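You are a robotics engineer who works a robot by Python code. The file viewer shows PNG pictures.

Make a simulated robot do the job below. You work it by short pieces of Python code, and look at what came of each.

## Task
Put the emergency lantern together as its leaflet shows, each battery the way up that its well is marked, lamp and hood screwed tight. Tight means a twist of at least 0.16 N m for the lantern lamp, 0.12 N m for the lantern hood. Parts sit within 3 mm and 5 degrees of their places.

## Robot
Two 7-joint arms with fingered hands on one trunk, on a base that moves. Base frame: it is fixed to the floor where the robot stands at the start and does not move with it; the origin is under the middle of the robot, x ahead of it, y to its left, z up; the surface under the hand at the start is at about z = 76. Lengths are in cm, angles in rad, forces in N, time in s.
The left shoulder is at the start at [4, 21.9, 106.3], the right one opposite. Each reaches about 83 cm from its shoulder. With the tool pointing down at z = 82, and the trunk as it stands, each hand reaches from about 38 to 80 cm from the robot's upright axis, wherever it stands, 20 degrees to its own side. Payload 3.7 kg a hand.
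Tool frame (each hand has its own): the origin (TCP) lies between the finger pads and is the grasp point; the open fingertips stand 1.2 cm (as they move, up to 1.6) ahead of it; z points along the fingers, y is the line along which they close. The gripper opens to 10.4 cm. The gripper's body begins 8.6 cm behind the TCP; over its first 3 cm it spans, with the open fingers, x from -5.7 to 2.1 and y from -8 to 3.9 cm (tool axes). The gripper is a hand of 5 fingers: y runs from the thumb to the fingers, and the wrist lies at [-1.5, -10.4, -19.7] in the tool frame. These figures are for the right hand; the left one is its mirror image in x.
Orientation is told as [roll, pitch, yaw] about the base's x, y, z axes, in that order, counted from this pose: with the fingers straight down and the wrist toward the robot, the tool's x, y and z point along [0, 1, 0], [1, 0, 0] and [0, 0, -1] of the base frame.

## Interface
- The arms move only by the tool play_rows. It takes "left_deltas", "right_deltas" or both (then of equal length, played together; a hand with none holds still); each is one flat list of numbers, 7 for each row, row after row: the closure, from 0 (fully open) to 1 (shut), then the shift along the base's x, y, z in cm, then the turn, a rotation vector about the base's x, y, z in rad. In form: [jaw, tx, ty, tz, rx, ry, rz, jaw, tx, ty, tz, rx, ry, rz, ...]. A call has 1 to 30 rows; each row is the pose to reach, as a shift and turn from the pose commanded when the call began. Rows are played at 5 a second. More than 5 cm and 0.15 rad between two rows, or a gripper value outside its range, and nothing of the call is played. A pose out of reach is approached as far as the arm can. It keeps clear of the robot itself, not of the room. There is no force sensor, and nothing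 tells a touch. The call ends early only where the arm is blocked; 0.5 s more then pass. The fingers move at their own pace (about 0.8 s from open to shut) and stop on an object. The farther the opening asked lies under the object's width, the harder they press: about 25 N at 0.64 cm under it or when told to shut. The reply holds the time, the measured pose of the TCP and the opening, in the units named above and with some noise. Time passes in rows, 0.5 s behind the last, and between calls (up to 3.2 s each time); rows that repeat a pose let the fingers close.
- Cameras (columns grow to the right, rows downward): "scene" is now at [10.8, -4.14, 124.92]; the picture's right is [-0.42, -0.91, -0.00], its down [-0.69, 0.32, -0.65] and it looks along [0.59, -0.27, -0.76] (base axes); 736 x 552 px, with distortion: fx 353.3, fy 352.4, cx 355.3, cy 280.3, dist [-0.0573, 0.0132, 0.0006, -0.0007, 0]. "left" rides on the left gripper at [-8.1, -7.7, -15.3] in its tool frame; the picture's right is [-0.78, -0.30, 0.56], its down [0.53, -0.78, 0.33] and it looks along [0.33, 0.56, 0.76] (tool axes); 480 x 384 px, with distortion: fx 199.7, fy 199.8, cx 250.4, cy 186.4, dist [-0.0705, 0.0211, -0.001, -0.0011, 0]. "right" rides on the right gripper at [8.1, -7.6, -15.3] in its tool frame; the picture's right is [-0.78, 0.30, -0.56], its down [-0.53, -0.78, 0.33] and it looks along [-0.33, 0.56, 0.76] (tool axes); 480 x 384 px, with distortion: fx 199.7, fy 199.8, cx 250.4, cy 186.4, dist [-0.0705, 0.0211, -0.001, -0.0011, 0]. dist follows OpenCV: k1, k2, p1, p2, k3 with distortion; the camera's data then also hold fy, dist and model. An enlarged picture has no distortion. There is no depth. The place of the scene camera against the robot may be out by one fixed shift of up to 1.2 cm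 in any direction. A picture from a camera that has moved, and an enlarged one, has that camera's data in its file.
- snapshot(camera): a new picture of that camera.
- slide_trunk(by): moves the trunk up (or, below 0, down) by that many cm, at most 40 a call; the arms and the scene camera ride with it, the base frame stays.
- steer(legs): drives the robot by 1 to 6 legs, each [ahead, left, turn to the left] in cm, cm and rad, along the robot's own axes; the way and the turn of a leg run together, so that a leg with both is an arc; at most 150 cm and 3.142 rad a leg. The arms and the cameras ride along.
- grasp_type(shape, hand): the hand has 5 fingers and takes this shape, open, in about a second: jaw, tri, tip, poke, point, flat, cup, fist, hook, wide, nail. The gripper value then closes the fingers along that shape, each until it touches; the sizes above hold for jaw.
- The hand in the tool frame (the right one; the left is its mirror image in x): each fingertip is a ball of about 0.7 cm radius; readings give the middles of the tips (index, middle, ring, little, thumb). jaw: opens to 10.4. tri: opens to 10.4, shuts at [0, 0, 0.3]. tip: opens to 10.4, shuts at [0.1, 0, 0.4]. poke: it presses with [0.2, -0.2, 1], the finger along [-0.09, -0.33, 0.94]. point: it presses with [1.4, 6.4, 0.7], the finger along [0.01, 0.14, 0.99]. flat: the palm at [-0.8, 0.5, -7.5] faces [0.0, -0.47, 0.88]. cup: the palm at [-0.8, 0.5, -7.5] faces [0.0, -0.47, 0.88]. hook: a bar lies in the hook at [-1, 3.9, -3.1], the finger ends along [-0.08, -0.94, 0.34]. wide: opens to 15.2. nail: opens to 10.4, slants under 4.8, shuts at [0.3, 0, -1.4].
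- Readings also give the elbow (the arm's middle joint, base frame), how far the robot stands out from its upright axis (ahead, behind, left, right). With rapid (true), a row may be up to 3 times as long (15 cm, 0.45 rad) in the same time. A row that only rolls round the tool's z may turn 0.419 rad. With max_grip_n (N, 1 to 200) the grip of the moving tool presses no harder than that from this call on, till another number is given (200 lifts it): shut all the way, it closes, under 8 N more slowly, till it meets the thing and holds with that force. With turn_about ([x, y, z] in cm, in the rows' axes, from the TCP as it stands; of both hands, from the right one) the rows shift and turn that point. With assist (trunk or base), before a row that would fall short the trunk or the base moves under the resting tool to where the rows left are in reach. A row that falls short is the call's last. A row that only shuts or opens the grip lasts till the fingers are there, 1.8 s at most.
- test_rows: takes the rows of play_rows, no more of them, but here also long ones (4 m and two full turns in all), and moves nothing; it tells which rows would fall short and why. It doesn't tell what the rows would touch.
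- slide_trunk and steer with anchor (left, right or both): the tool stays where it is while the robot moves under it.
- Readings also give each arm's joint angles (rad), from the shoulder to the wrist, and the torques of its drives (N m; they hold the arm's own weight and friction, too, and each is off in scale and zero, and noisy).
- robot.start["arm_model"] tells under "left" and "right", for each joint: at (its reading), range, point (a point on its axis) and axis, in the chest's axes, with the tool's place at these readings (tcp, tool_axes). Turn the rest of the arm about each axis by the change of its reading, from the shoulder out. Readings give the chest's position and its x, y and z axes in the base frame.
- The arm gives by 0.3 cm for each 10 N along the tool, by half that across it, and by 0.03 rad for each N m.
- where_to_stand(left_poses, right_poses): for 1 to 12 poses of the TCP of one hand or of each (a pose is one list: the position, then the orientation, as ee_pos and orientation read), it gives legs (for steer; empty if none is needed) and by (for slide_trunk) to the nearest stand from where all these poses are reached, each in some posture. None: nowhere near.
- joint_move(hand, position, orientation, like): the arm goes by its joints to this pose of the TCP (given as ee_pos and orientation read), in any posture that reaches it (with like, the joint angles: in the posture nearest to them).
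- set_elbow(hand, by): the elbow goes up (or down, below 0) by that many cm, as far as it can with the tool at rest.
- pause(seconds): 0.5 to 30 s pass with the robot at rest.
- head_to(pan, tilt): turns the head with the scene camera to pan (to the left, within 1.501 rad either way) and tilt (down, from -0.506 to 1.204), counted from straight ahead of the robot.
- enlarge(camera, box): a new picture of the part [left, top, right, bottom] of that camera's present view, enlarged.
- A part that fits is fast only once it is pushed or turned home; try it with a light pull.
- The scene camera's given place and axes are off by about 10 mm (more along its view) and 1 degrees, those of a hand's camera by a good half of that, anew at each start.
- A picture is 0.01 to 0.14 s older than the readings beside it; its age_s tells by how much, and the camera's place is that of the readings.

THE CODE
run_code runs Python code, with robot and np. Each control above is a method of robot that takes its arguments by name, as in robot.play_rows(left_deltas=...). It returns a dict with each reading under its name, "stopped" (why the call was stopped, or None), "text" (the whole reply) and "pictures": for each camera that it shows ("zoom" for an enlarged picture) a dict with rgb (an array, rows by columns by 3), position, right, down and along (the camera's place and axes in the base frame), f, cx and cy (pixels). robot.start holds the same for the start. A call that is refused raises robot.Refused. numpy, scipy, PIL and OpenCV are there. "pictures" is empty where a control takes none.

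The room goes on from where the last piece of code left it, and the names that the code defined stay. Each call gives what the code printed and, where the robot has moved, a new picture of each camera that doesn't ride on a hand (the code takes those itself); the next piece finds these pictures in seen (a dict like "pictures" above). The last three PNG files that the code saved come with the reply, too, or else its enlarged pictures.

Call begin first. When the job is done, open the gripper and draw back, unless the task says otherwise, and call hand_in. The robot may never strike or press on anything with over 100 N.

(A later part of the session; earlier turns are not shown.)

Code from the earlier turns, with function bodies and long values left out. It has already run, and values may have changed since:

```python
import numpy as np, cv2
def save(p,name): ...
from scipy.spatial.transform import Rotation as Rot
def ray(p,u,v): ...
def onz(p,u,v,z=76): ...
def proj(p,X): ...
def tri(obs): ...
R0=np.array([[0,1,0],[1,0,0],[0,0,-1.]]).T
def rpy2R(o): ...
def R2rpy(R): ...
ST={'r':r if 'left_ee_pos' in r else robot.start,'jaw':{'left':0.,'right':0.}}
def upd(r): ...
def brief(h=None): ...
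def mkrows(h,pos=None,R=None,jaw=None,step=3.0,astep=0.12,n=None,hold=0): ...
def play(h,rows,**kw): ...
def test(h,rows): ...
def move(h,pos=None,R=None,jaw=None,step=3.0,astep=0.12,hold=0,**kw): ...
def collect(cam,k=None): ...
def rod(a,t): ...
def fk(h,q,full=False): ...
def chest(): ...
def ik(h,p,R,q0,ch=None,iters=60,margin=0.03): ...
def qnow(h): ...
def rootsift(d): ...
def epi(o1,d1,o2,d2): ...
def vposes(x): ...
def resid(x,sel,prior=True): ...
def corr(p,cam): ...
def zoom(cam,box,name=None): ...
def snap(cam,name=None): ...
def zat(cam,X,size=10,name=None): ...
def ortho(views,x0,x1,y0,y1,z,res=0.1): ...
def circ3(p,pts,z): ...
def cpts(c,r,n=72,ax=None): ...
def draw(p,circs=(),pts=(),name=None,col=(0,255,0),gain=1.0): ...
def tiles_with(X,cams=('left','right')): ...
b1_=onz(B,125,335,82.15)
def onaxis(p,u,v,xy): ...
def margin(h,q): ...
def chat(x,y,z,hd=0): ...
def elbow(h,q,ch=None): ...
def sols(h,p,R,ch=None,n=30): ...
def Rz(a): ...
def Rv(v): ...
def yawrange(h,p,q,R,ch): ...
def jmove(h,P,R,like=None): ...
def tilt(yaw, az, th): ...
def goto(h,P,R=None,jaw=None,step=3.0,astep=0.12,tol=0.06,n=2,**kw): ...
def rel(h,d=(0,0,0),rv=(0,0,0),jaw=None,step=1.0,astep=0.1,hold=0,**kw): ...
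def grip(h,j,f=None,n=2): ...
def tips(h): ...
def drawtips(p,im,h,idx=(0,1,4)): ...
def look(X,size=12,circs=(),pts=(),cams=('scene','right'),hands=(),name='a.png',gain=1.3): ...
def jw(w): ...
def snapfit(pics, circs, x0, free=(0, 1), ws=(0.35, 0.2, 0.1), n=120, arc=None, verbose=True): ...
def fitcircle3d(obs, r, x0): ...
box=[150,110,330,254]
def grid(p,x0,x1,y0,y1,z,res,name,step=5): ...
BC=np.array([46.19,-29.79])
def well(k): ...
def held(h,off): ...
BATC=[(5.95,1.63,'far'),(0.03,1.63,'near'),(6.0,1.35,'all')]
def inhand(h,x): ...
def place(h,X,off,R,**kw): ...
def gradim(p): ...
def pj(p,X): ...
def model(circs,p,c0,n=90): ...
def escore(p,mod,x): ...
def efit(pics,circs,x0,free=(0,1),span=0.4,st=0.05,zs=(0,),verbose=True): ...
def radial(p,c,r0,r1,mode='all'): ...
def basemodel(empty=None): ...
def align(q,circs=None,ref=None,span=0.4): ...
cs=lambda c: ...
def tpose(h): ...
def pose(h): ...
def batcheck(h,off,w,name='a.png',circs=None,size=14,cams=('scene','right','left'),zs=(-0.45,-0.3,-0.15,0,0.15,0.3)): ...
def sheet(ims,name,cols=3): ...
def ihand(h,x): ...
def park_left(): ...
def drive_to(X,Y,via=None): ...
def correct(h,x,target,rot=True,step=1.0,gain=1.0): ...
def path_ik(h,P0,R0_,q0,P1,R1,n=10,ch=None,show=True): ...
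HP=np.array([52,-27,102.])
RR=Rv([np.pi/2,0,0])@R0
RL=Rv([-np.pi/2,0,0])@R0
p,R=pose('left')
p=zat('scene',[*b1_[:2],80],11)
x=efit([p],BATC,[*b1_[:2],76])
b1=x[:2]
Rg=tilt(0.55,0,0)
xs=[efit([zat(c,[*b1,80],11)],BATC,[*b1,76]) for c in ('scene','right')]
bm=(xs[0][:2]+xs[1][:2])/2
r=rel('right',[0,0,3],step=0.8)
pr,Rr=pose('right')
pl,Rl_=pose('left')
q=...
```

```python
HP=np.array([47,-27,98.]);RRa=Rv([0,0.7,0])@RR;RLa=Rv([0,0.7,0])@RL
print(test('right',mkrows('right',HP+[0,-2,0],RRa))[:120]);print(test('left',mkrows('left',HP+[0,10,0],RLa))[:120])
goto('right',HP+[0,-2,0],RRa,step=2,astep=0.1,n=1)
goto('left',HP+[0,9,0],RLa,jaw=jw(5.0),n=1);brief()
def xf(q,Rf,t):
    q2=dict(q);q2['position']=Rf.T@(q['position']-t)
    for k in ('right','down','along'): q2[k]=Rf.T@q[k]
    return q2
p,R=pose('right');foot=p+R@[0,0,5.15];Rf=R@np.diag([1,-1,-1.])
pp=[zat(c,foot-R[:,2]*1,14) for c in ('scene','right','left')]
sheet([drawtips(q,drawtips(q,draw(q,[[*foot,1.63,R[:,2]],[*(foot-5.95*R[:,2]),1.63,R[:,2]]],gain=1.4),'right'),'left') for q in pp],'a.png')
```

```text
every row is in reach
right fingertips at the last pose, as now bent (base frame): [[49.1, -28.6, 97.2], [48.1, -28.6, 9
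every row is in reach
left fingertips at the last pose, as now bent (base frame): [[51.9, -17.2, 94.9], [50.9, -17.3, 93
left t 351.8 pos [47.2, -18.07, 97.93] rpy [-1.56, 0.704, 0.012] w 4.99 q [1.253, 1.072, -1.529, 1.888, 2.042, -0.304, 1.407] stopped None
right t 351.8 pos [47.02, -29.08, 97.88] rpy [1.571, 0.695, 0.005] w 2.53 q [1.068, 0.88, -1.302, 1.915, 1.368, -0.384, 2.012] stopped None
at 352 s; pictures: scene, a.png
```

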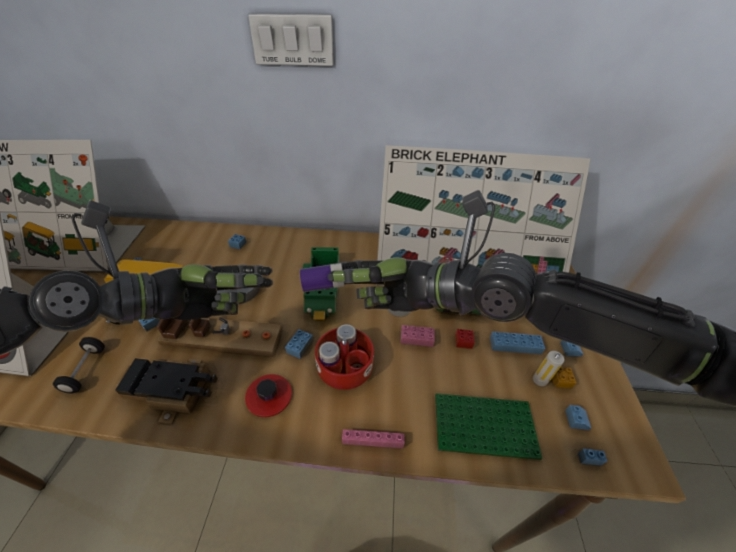

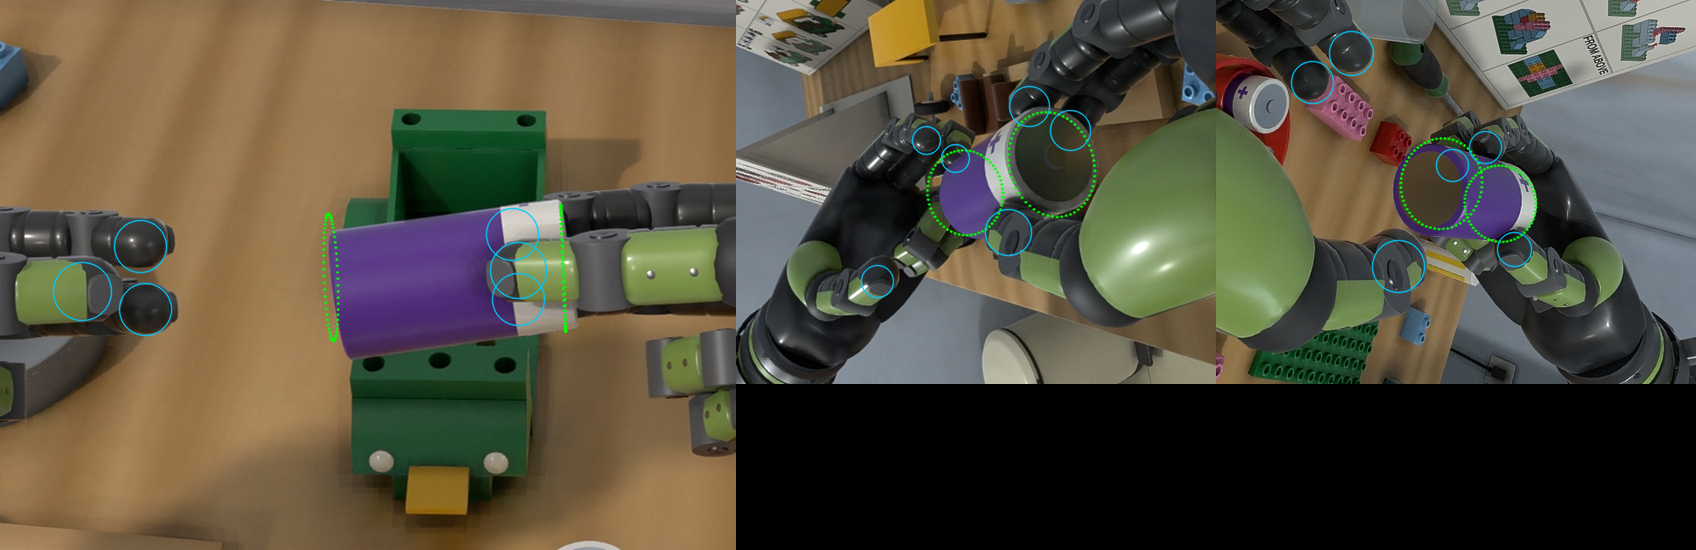

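```python
def fit_level(pp,foot,Rf,x0):
    pl=[xf(q,Rf,foot) for q in pp]
    x=efit(pl,[(0.03,1.63,'all'),(4.55,1.65,'near'),(5.95,1.63,'near')],x0,free=(0,1,2,3,4),span=0.25,st=0.08,zs=(-0.3,-0.15,0,0.15,0.3))
    a=np.array([x[3],x[4],1.]);return foot+Rf@x[:3],Rf@a/np.linalg.norm(a)
ft,ax=fit_level([pp[0],pp[2]],foot,Rf,[-0.42,0,0.15,0.08,0]);print(ft,ax)
sheet([draw(q,[[*ft,1.63,ax],[*(ft+4.55*ax),1.63,ax],[*(ft+5.95*ax),1.63,ax]],gain=1.4) for q in pp],'b.png')
def rot_to(a,b):
    v=np.cross(a,b);s=np.linalg.norm(v);return Rv(v/s*np.arctan2(s,a@b)) if s>1e-9 else np.eye(3)
RL2=rot_to(RLa[:,2],ax)@RLa
goto('left',ft-1.8*ax,RL2,step=1.2,n=1);move('left',ft+0.75*ax,RL2,step=0.7);brief()
pp=[zat(c,ft+2*ax,12) for c in ('scene','right','left')]
sheet([drawtips(q,draw(q,[[*ft,1.63,ax]],gain=1.4),'left') for q in pp],'a.png')
```

```text
efit -0.596 -0.075 0.207 0.113 -0.005 score 0.534
[ 46.78 -24.04  97.48] [ 0.08 -0.99  0.08]
left t 355.3 pos [46.94, -24.83, 97.43] rpy [-1.681, 0.696, 0.009] w 4.99 q [1.693, 0.82, -2.183, 1.955, 2.107, 0.239, 1.606] stopped None
right t 355.3 pos [47.03, -29.13, 97.88] rpy [1.57, 0.696, 0.007] w 2.63 q [1.086, 0.883, -1.318, 1.918, 1.368, -0.379, 2.021] stopped None
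at 355 s; pictures: scene, b.png, a.png
```

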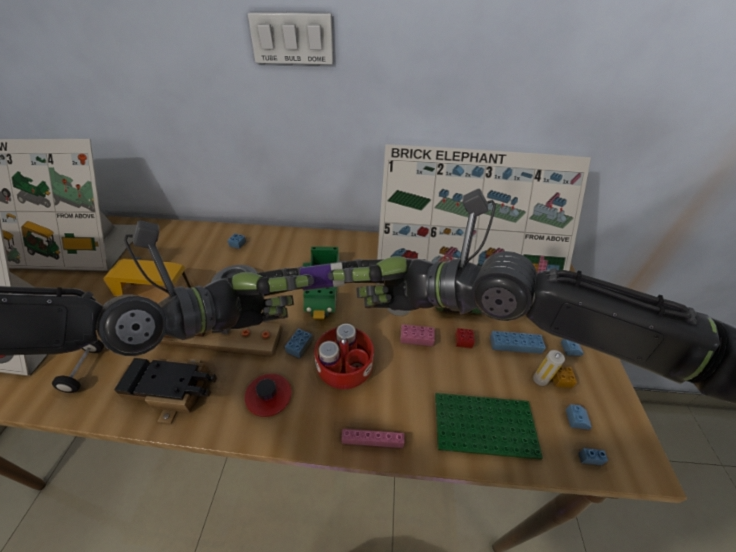

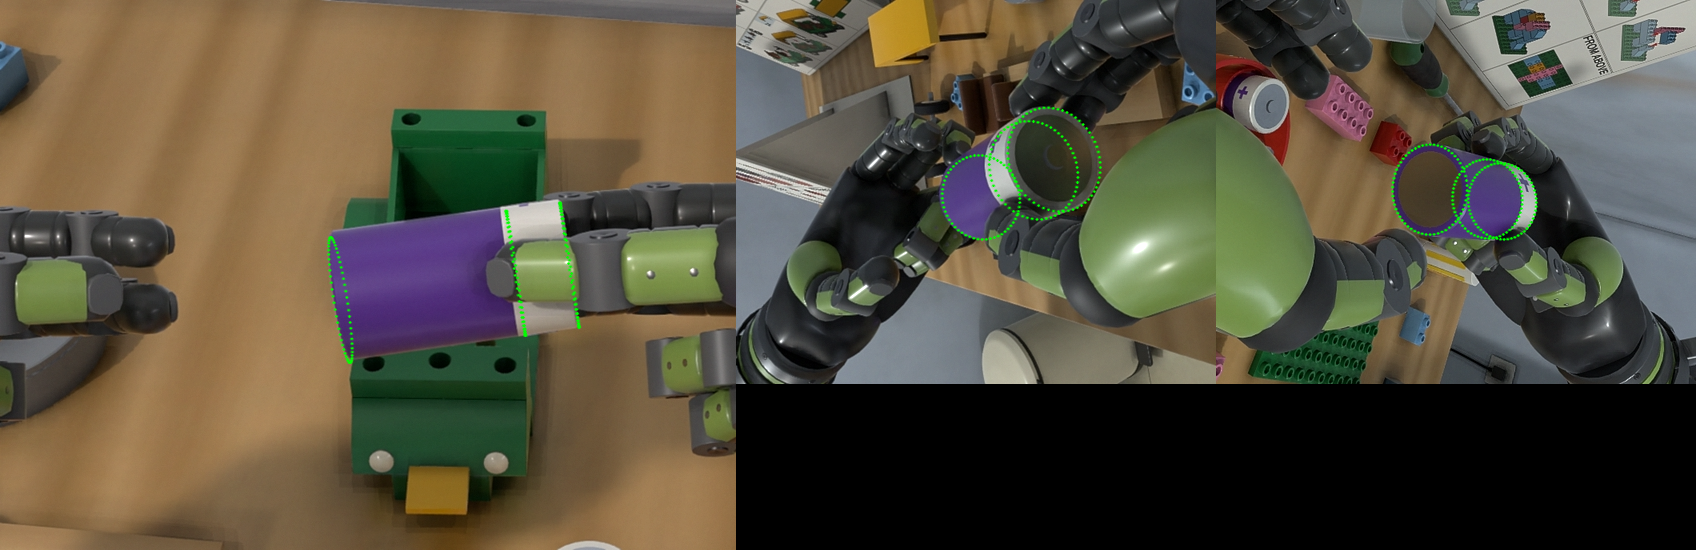

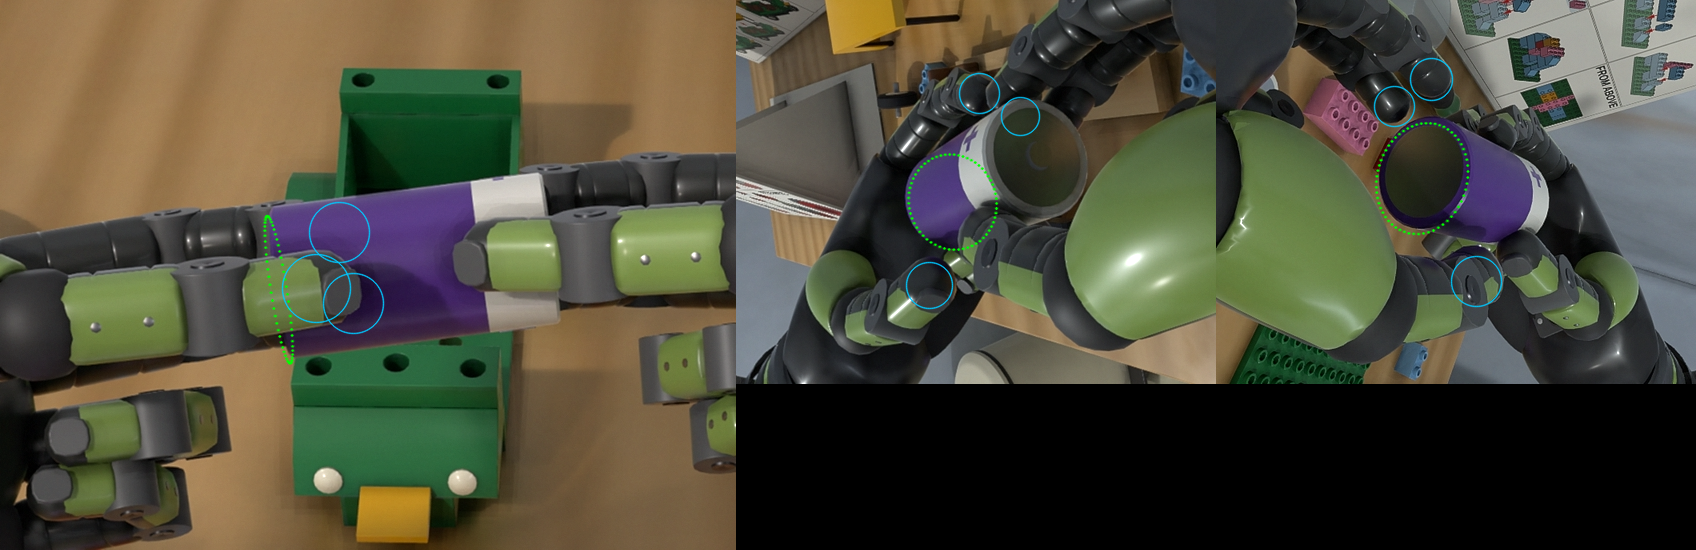

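```python
rel('left',0.1*ax)
r=grip('left',jw(3.6),200,1);r=grip('left',jw(2.4),None,2);print(r['left_gripper_width'],r['left_fingertips'],r['right_gripper_width'])
tp=np.array(r['left_fingertips'])
pp=[zat(c,ft+2*ax,12) for c in ('scene','right','left')]
sheet([drawtips(q,draw(q,[[*ft,1.63,ax]],gain=1.4),'left') for q in pp],'a.png')
Ri=tilt(-0.68,0,0)
print(test('left',mkrows('left',[44,-22,95],Ri))[:400])
```

```text
2.64 [[-0.91, 2.02, 0.42], [0.88, 1.86, 0.37], [2.56, -0.71, -6.18], [3.6, -0.86, -6.67], [-0.08, -2.14, 0.23]] 2.61
every row is in reach
left fingertips at the last pose, as now bent (base frame): [[45.1, -24.1, 94.6], [46.2, -22.6, 94.7], [45.1, -19.7, 101.2], [45.7, -18.8, 101.7], [42.5, -20.8, 94.7]]
at 358 s; pictures: scene, a.png
```

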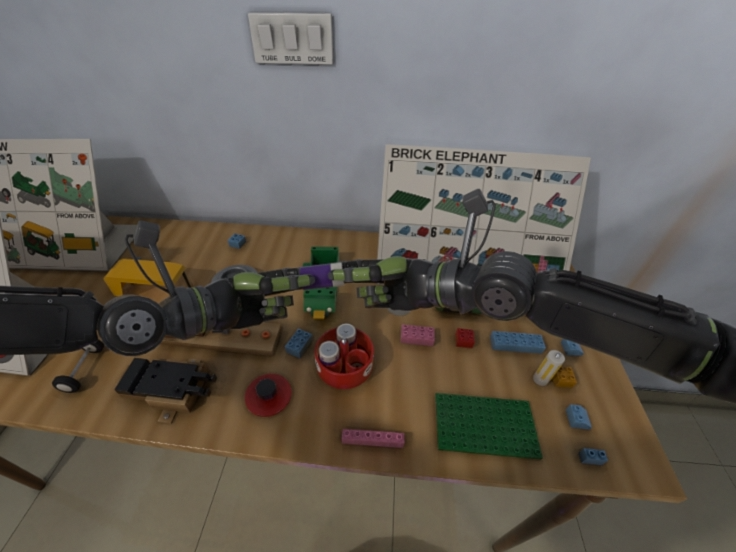

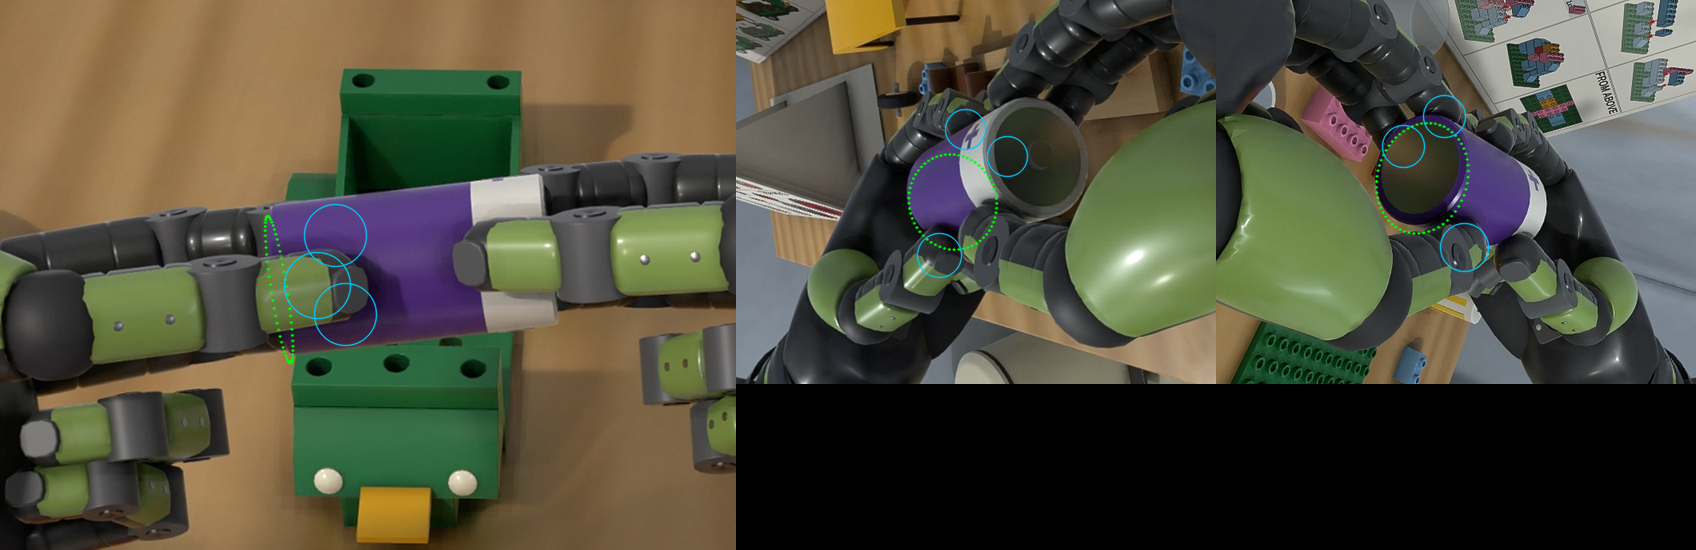

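```python
r=grip('right',jw(5.5));r=rel('right',[0,-12,0],step=3);print(r['left_gripper_width'])
move('left',[44,-24,96],Ri,step=1.5,astep=0.1);brief('left')
Pr_=[46,-52,93];Rr_=tilt(1.25,1.25,0.6)
t=test('right',mkrows('right',Pr_,Rr_));print(t[:200])
if t.startswith('every'): move('right',Pr_,Rr_)
upd(robot.head_to(pan=-0.05,tilt=0.95))
q=zat('scene',[*BC,81],14);x=efit([q],basemodel(),[*BC,76]);BC=x[:2]-[0.05,0]
w=well('R');offL=np.array([0,0,5.15])
move('left',np.r_[w,85.5]-Ri@offL,Ri,step=2);brief()
BATM=[(5.97,1.63,'far'),(0.03,1.63,'near'),(6.0,1.35,'all'),(1.45,1.65,'near')]
x=batcheck('left',offL,w,size=17,circs=BATM)
```

```text
2.66
left t 367.4 pos [44.09, -23.93, 95.95] rpy [0.0, -0.004, -0.685] w 2.65 q [2.0, 0.557, -2.044, 1.965, 1.307, -0.737, 0.894] stopped None
every row is in reach
right fingertips at the last pose, as now bent (base frame): [[46.0, -48.7, 94.8], [47.7, -49.3, 94.8], [47.1, -56.3, 97.4], [48.0, -57.1, 97.9], [45.0, -54.6, 90.9]]
efit 46.429 -29.910 76.000 0.000 0.000 score 0.554
left t 374.1 pos [44.65, -32.08, 90.6] rpy [0.0, -0.002, -0.684] w 2.66 q [1.855, 0.293, -2.033, 1.805, 1.134, -0.737, 1.107] stopped None
right t 374.1 pos [45.83, -52.14, 93.02] rpy [-0.001, -0.604, 1.253] w 5.53 q [0.56, 1.012, -0.459, 1.538, 2.229, -1.126, -1.239] stopped None
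cam shifts [array([0.06, 0.02]), array([-0.04,  0.64]), array([0.01, 0.08])] pred [ 44.75 -31.96  85.49]
efit 44.936 -32.028 85.402 -0.006 -0.050 score 0.607
foot err [0.32 0.06] top err [ 0.28 -0.24] z 85.40234562773756
at 374 s; pictures: scene, a.png
```

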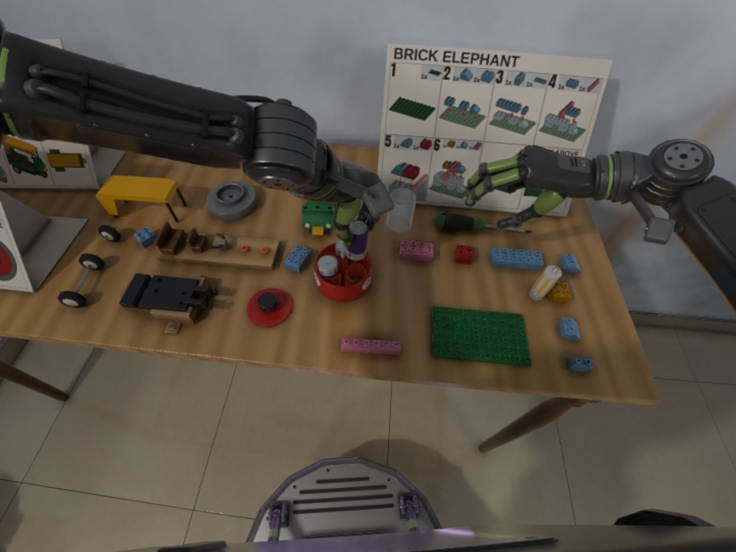

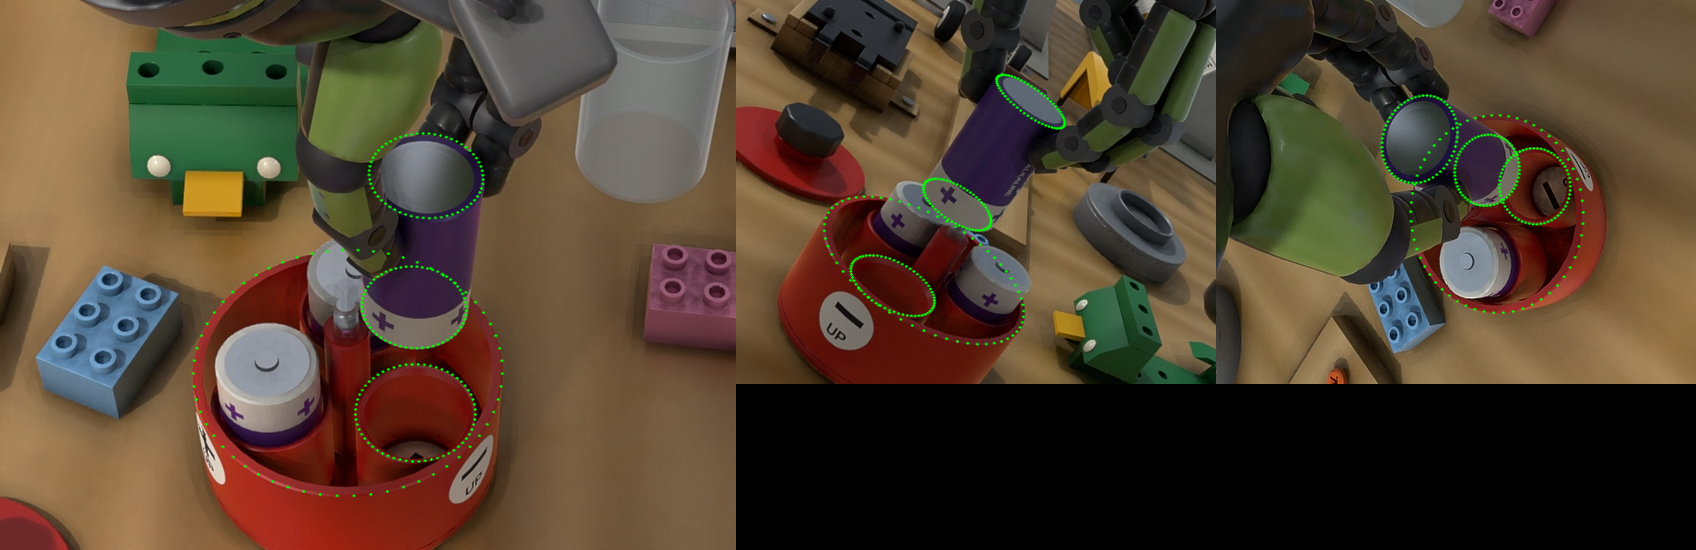

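```python
offL=correct('left',x,[*w,85.0]);rel('left',[0,0,-4.0],step=1)
x=batcheck('left',offL,w,size=15,circs=BATM,zs=(-0.3,-0.15,0,0.15,0.3))
```

```text
cam shifts [array([0.05, 0.01]), array([-0.02,  0.67]), array([ 0.  , -0.06])] pred [ 44.61 -32.07  81.01]
efit 44.631 -31.931 80.961 0.003 -0.007 score 0.596
foot err [0.01 0.15] top err [0.03 0.11] z 80.96130335791523
at 376 s; pictures: scene, a.png
```

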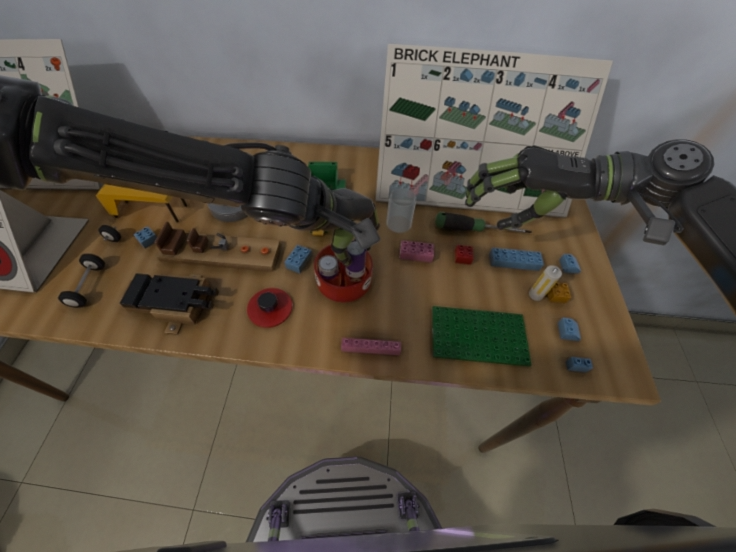

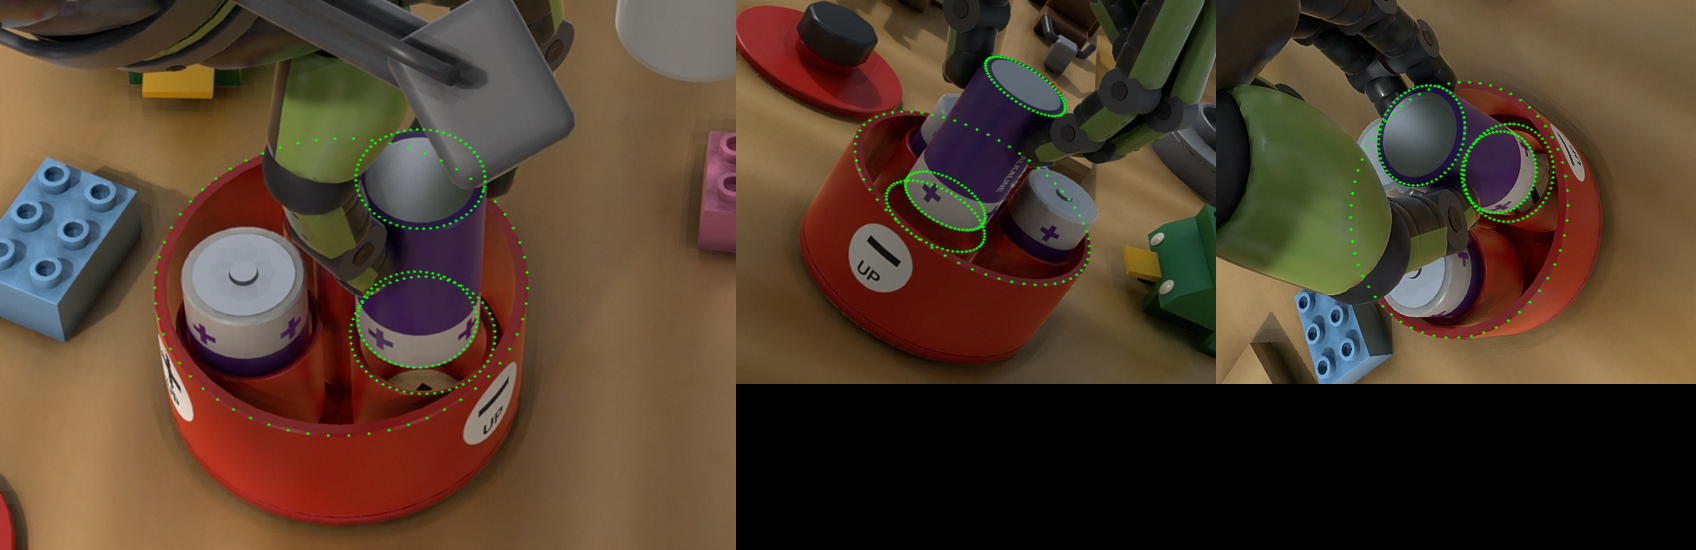

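```python
rel('left',[0,-0.14,0]);rel('left',[0,0,-2.0],step=0.35)
x=batcheck('left',offL,w,size=15,circs=[BATM[0],BATM[2]],zs=(-0.15,0,0.15,0.5,1),name='b.png')
if x[2]<79.3:
    rel('left',[0,0,-1.9],step=0.4);brief('left')
    r=grip('left',jw(4.0));rel('left',[0,0,8],step=1.5)
    move('left',[48,-8,94],tilt(-1.2,-1.2,0.6));brief('left')
    EMPTY=''
    pp=[align(zat(c,[*BC,81],14)) for c in ('scene','right','left')];print([q['e'] for q in pp])
    x=efit(pp,[BATM[0],BATM[2]],[*w,76.5],free=(0,1,2,3,4),span=0.15,zs=np.arange(-0.4,0.7,0.1));print(x[:2]-w)
    sheet([draw(q,[[*(x[:3]+5.97*np.array([x[3],x[4],1])),1.63]],gain=1.4) for q in pp],'a.png')
```

```text
cam shifts [array([0.04, 0.  ]), array([-0.01,  0.65]), array([ 0.16, -0.03])] pred [ 44.62 -32.24  79.08]
efit 44.670 -32.268 78.951 -0.039 -0.019 score 0.456
foot err [ 0.05 -0.18] top err [-0.18 -0.3 ] z 78.9510284931359
left t 379.9 pos [44.31, -32.02, 82.16] rpy [-0.04, -0.028, -0.676] w 2.66 q [1.628, 0.304, -2.059, 1.759, 0.824, -0.686, 1.251] stopped None
left t 386.0 pos [48.0, -7.79, 93.88] rpy [-0.004, -0.599, -1.204] w 4.02 q [1.934, 0.979, -2.452, 1.592, 0.38, 0.716, 1.075] stopped None
[array([ 0.04, -0.01]), array([-0.04,  0.16]), array([-0.11, -0.53])]
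efit 44.836 -31.976 76.574 -0.047 -0.009 score 0.575
[0.22 0.11]
at 386 s; pictures: scene, b.png, a.png
```

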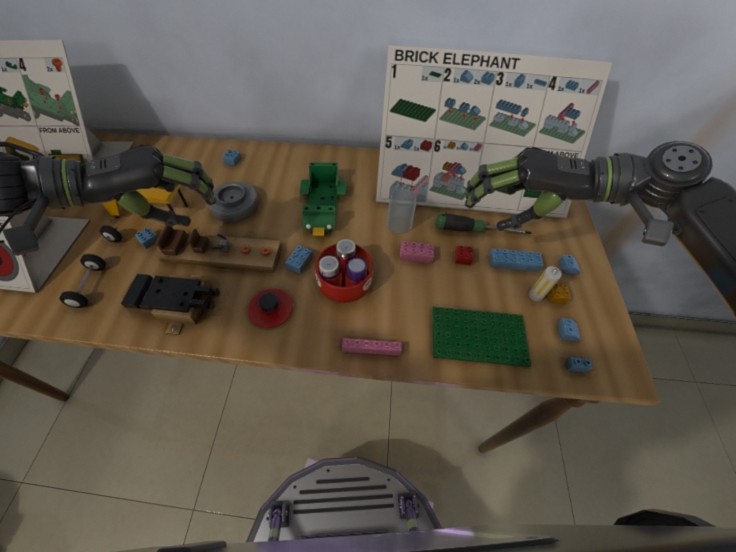

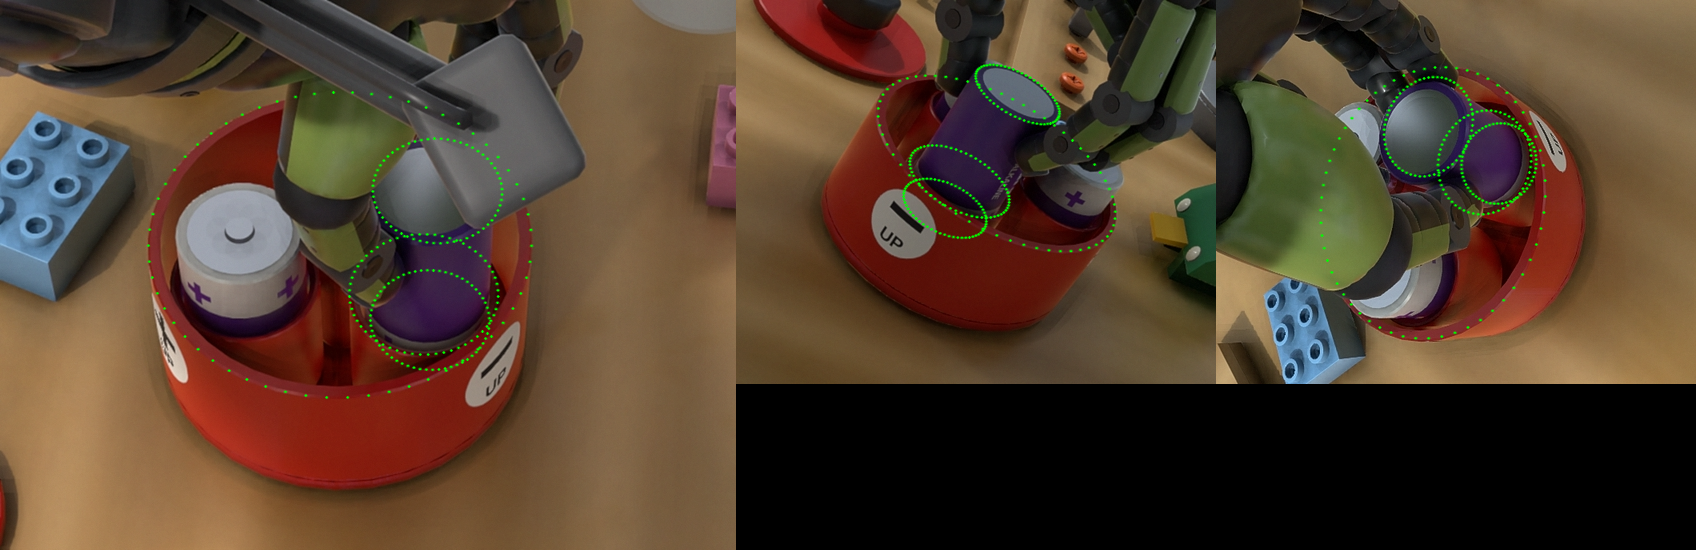

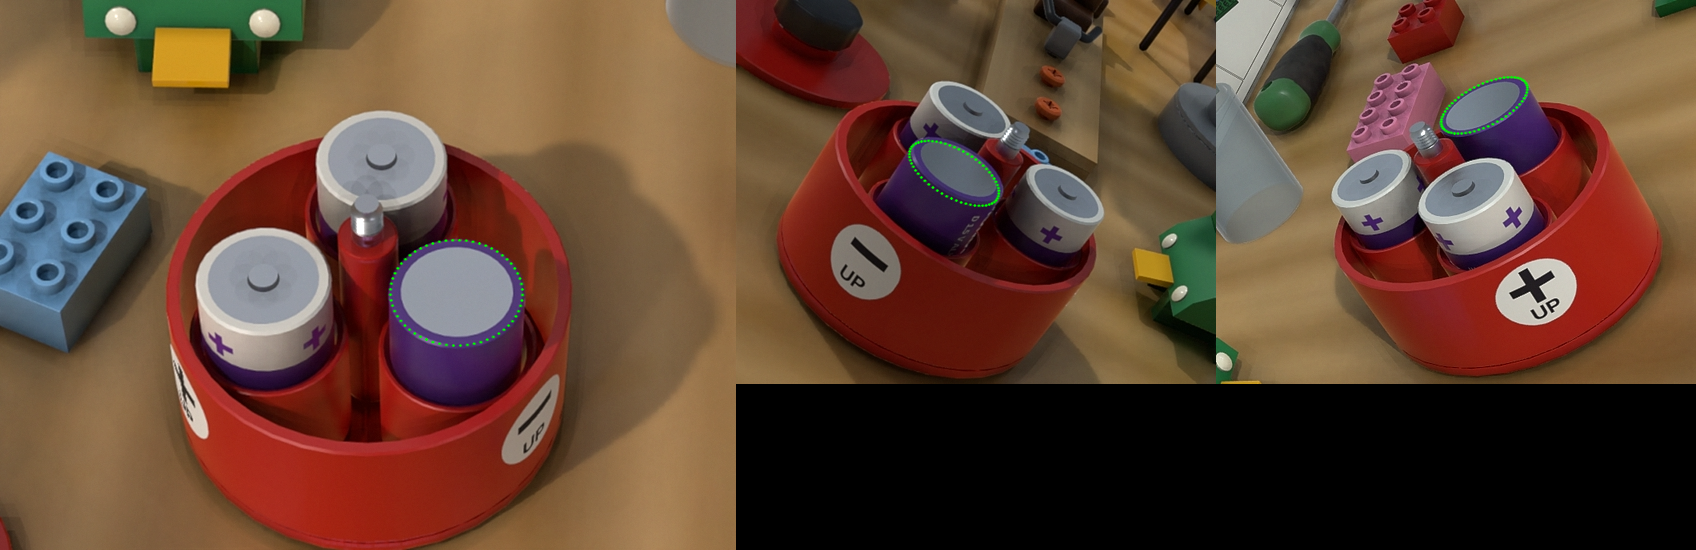

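```python
print(test('left',mkrows('left',[42,-1,112],tilt(-1.2,-1.2,0.6)))[:200])
move('left',[42,-1,114],tilt(-1.2,-1.2,0.5))
move('right',[50,-38,98],tilt(0.9,0,0));brief();print(ST['r']['left_elbow'],ST['r']['right_elbow'])
drive_to(12,0);upd(robot.head_to(pan=-0.1,tilt=0.9))
dk=np.array([67.66,-6.35])
p=zat('scene',[*dk,78],12)
x=efit([p],[(2.35,5.2,'far'),(3.45,3.06,'all'),(0,5.2,'near')],[*dk,76],span=0.6,st=0.06);dk=x[:2]
for z in (78.25,78.35,78.45,79.35,79.45,79.55): print(z,radial(p,[*dk,z],0.25,5.5))
draw(p,[[*dk,78.35,5.2],[*dk,79.45,3.06]],name='a.png',gain=1.6);
```

```text
every row is in reach
left fingertips at the last pose, as now bent (base frame): [[42.1, -3.4, 113.2], [43.6, -2.9, 113.2], [42.9, 3.5, 116.1], [43.8, 4.3, 116.7], [41.2, 1.1, 110.2]]
left t 389.8 pos [41.95, -0.67, 114.12] rpy [0.006, -0.501, -1.203] w 4.02 q [2.386, 1.304, -2.161, 1.689, -0.419, 1.031, 2.084] stopped None
right t 389.8 pos [49.97, -37.69, 98.0] rpy [-0.008, 0.007, 0.899] w 5.53 q [1.236, 0.654, -0.976, 1.696, 1.319, -1.335, 0.014] stopped None
[8.37, 24.66, 120.85] [26.53, -67.19, 107.1]
drive None [11.88, -0.2, 0.008]
efit 67.606 -6.352 76.000 0.000 0.000 score 0.478
78.25 [(0.38, 0.78), (1.98, 0.26), (2.03, 0.27), (2.3, 0.28), (2.48, 0.27), (2.63, 0.28), (2.8, 0.33), (2.98, 0.33), (5.2, 0.43), (5.28, 0.42)]
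78.35 [(0.38, 0.77), (0.45, 0.75), (2.08, 0.3), (2.28, 0.3), (2.48, 0.27), (2.58, 0.27), (2.73, 0.3), (2.9, 0.31), (3.0, 0.32), (3.05, 0.32), (5.2, 0.61)]
78.45 [(0.45, 0.8), (1.98, 0.26), (2.18, 0.35), (2.45, 0.27), (2.58, 0.26), (2.68, 0.27), (2.98, 0.32), (3.08, 0.33), (3.53, 0.29), (5.15, 0.48)]
79.35 [(2.05, 0.27), (2.73, 0.53), (3.05, 0.31), (3.1, 0.31), (3.15, 0.31)]
79.45 [(2.08, 0.25), (2.7, 0.69), (2.98, 0.44)]
79.55 [(2.68, 0.5), (2.83, 0.36), (3.0, 0.62)]
at 394 s; pictures: scene, a.png
```

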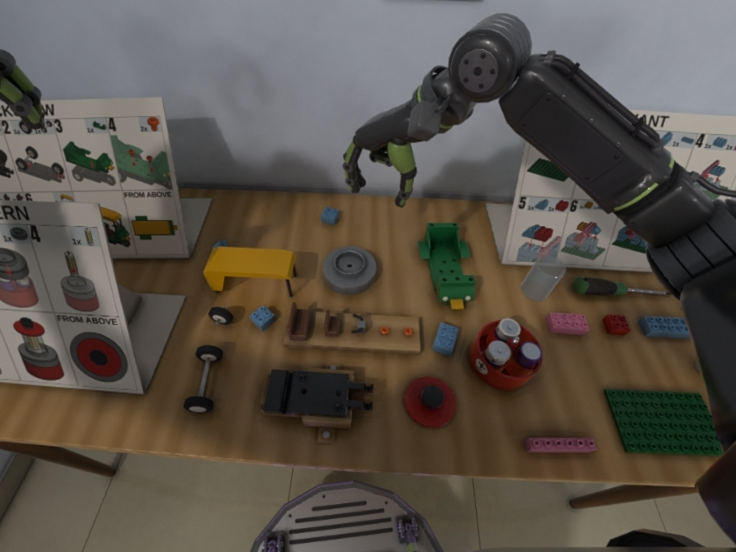

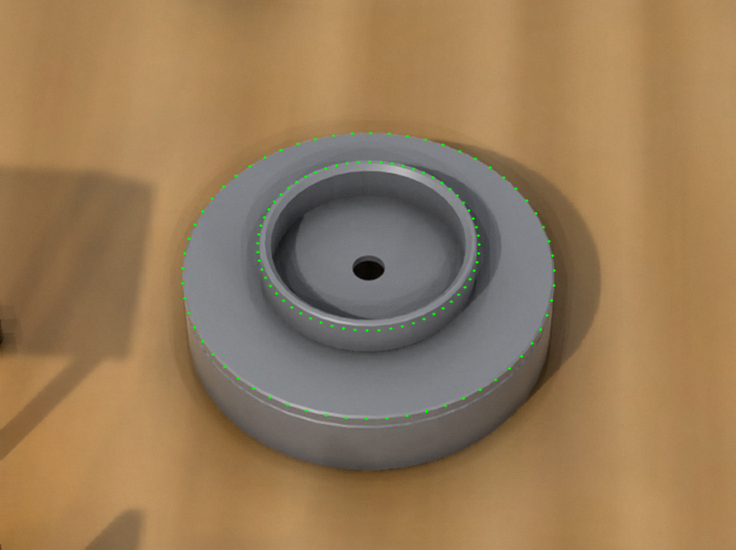

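```python
DECK=[(2.38,5.2,'all'),(3.55,3.0,'all'),(3.45,2.7,'all'),(0,5.2,'near'),(2.38,0.45,'all')]
Rg=tilt(1.0,0,0)
move('right',[*dk,90],Rg,jaw=jw(7.8));goto('right',[*dk,83],Rg,step=1.5,n=1)
xs=[efit([zat(c,[*dk,78],13)],DECK,[*dk,76]) for c in ('scene','right')]
bm=(xs[0][:2]+xs[1][:2])/2
if np.linalg.norm(bm-dk)<0.5:
    goto('right',[*bm,79.7],Rg,step=0.7,n=1)
brief('right');print(tips('right')[[0,1,4]])
ps=look([*dk,79],12,[[*dk,79.55,3.0]],hands=['right'],gain=1.5)
```

```text
efit 67.599 -6.349 76.000 0.000 0.000 score 0.603
efit 67.493 -6.154 76.000 0.000 0.000 score 0.572
right t 400.0 pos [67.66, -6.2, 79.77] rpy [0.001, -0.002, 0.998] w 7.93 q [0.967, 0.476, -1.077, 1.384, 1.187, -1.005, -0.281] stopped None
[[ 69.48  -1.9   79.38]
 [ 70.85  -2.82  79.28]
 [ 65.12 -10.11  79.36]]
at 400 s; pictures: scene, a.png
```

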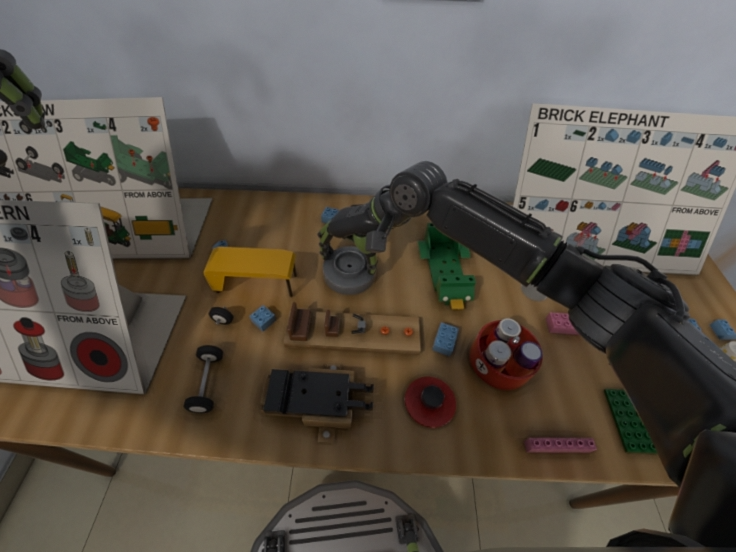

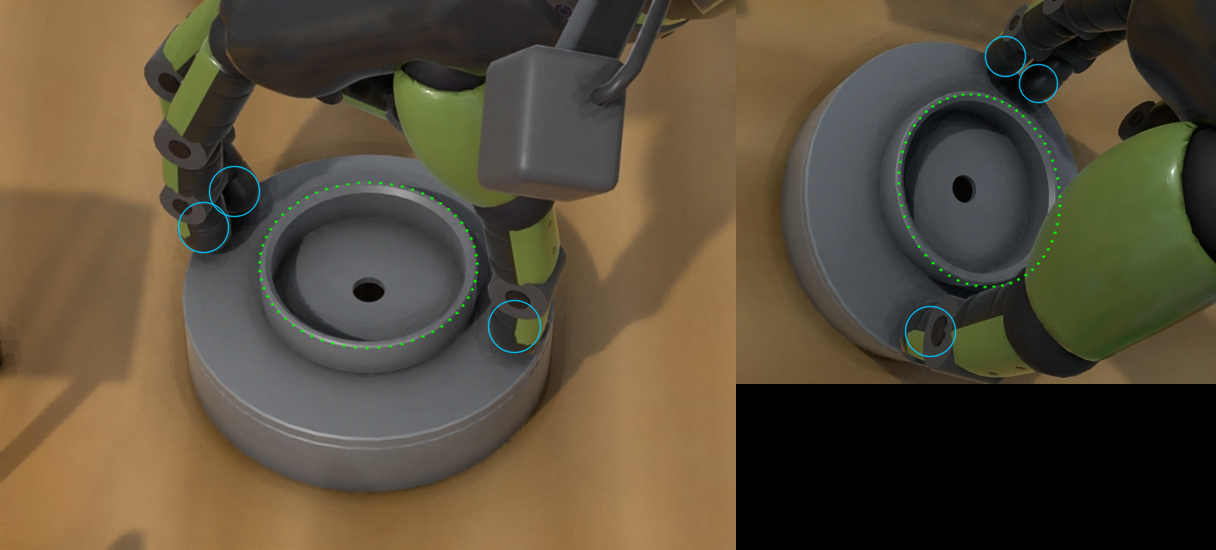

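```python
rel('right',[-0.05,-0.05,-0.25]);print(tips('right')[[0,1,4]])
r=grip('right',jw(6.4),None,1);r=grip('right',jw(5.3),None,2);print(r['right_gripper_width'],r['right_fingertips'])
r=rel('right',[0,0,2.5],step=0.5);print(r['right_gripper_width'],r['right_fingertips'])
p1=zoom('right',box);upd(robot.pause(seconds=2));p2=zoom('right',box)
sheet([draw(p1,gain=1.6),draw(p2,gain=1.6)],'b.png')
pp=[zat(c,[*dk,80.5],13) for c in ('scene','right')]
x=efit(pp,DECK,[*dk,78.4],free=(0,1,2,3,4),span=0.3,st=0.075,zs=(-0.3,-0.15,0,0.15,0.3));ax=np.array([x[3],x[4],1.])
def ddeck(q,x): ax=np.array([x[3],x[4],1.]);return draw(q,[[*(x[:3]+ax*c[0]),c[1],ax] for c in DECK],gain=1.5)
sheet([drawtips(q,ddeck(q,x),'right') for q in pp],'a.png')
```

```text
[[ 69.46  -2.08  79.26]
 [ 70.78  -3.    79.2 ]
 [ 65.08 -10.29  79.2 ]]
5.49 [[0.79, 3.64, 0.38], [-0.97, 3.48, 0.37], [-2.49, -0.6, -6.36], [-3.64, -0.61, -6.95], [-0.05, -3.39, 0.33]]
5.47 [[0.87, 3.49, 0.39], [-0.77, 3.38, 0.43], [-2.43, -0.41, -6.45], [-3.73, -0.62, -7.0], [-0.05, -3.39, 0.33]]
efit 67.550 -6.226 78.491 -0.010 0.010 score 0.431
at 406 s; pictures: scene, b.png, a.png
```

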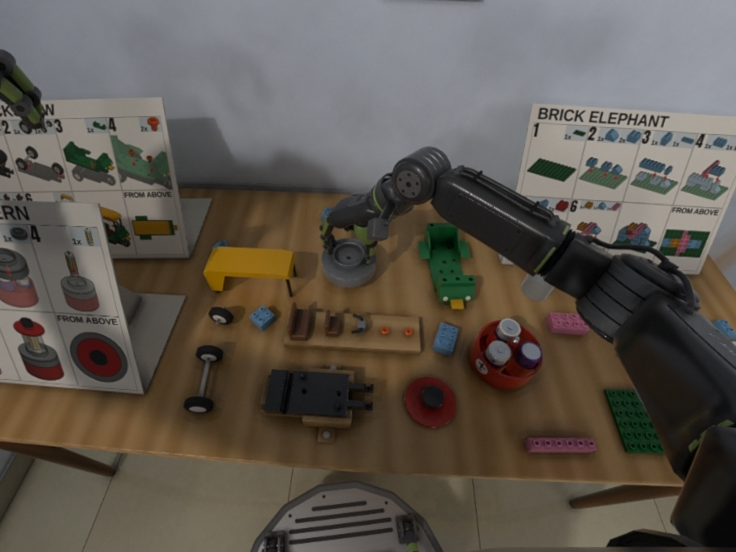

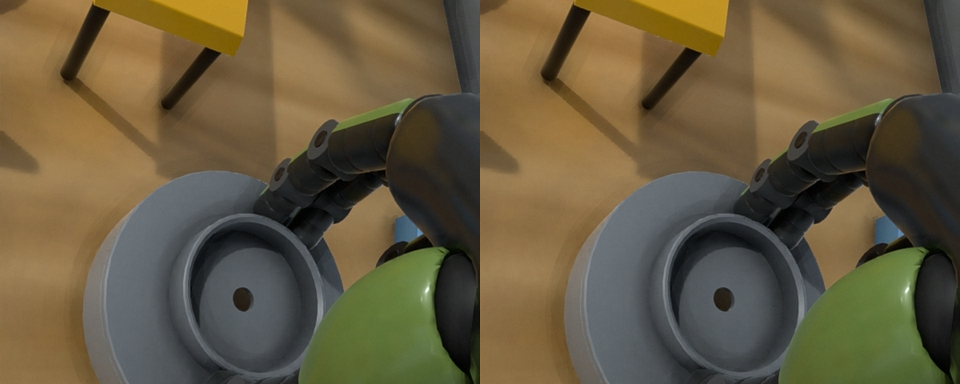

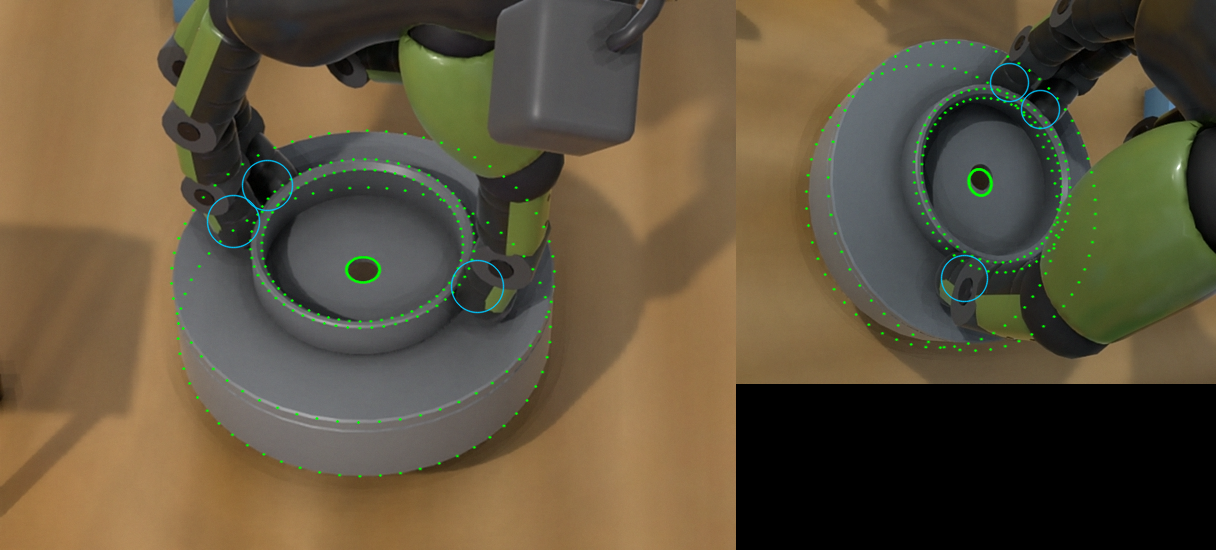

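```python
p,R=pose('right');off=R.T@(x[:3]-p);print(off)
move('right',[67,-6,94],Rg,step=2);move('right',[62,-3,95],Rg,step=2)
drive_to(-3,-27);upd(robot.head_to(pan=-0.05,tilt=0.95))
Ri=tilt(1.3,0,0)
move('left',[47,-8,90],tilt(-1.2,-1.2,0.7))
move('right',np.r_[BC,89]-Ri@off,Ri,step=2)
q=zat('left',[*BC,81],14);x=efit([q],basemodel(),[*BC,76],span=0.8,st=0.08)
move('right',np.r_[BC,85]-Ri@off,Ri,step=1.5);brief()
BASE2=[(4.55,5.2,'near'),(4.55,4.86,'near'),(0.03,5.2,'near')]
def align(q,circs=None,ref=None,span=0.4,e0=(0,0)):
    ref=np.r_[BC,76] if ref is None else np.array(ref,float)
    x=efit([q],circs or basemodel(),ref+np.r_[e0,0],verbose=False,span=span);q=dict(q);q['position']=q['position']-np.r_[x[:2]-ref[:2],0];q['e']=x[:2]-ref[:2];return q
E0={'scene':(0.04,0),'right':(-0.1,0.15),'left':tuple(x[:2]-BC)}
def deckcheck(name='a.png',size=16,zs=(-0.3,-0.15,0,0.15,0.3),cams=('scene','right','left')):
    bb=held('right',off);pp=[align(zat(c,[*BC,(bb[2]+79)/2+0.5],size),BASE2,e0=E0[c],span=0.25) for c in cams];print([q['e'] for q in pp],bb)
    x=efit(pp,DECK,bb,free=(0,1,2,3,4),span=0.3,st=0.075,zs=zs);ax=np.array([x[3],x[4],1.])
    sheet([draw(q,[[*(x[:3]+ax*c[0]),c[1],ax] for c in DECK]+[[*BC,80.55,5.2],[*BC,76,5.2]],gain=1.5) for q in pp],name);print('hole err',x[:2]+2.3*ax[:2]-BC,'z',x[2]);return x
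x=deckcheck(size=19)
```

```text
[ 0.16 -0.09  3.53]
drive None [-3.18, -26.97, 0.013]
efit 46.300 -30.492 76.000 0.000 0.000 score 0.489
left t 418.5 pos [46.91, -8.16, 89.96] rpy [-0.001, -0.699, -1.193] w 4.02 q [1.494, 1.084, -1.983, 1.583, 0.19, 0.688, 1.086] stopped None
right t 418.5 pos [46.54, -29.85, 88.51] rpy [0.0, -0.002, 1.302] w 5.46 q [1.084, 0.517, -1.058, 1.623, 1.374, -1.216, -0.363] stopped None
[array([0.03, 0.01]), array([-0.07,  0.14]), array([-0.13, -0.4 ])] [ 46.45 -29.93  85.01]
efit 46.589 -29.836 84.846 -0.023 0.013 score 0.508
hole err [0.16 0.1 ] z 84.84632368299121
at 418 s; pictures: scene, a.png
```

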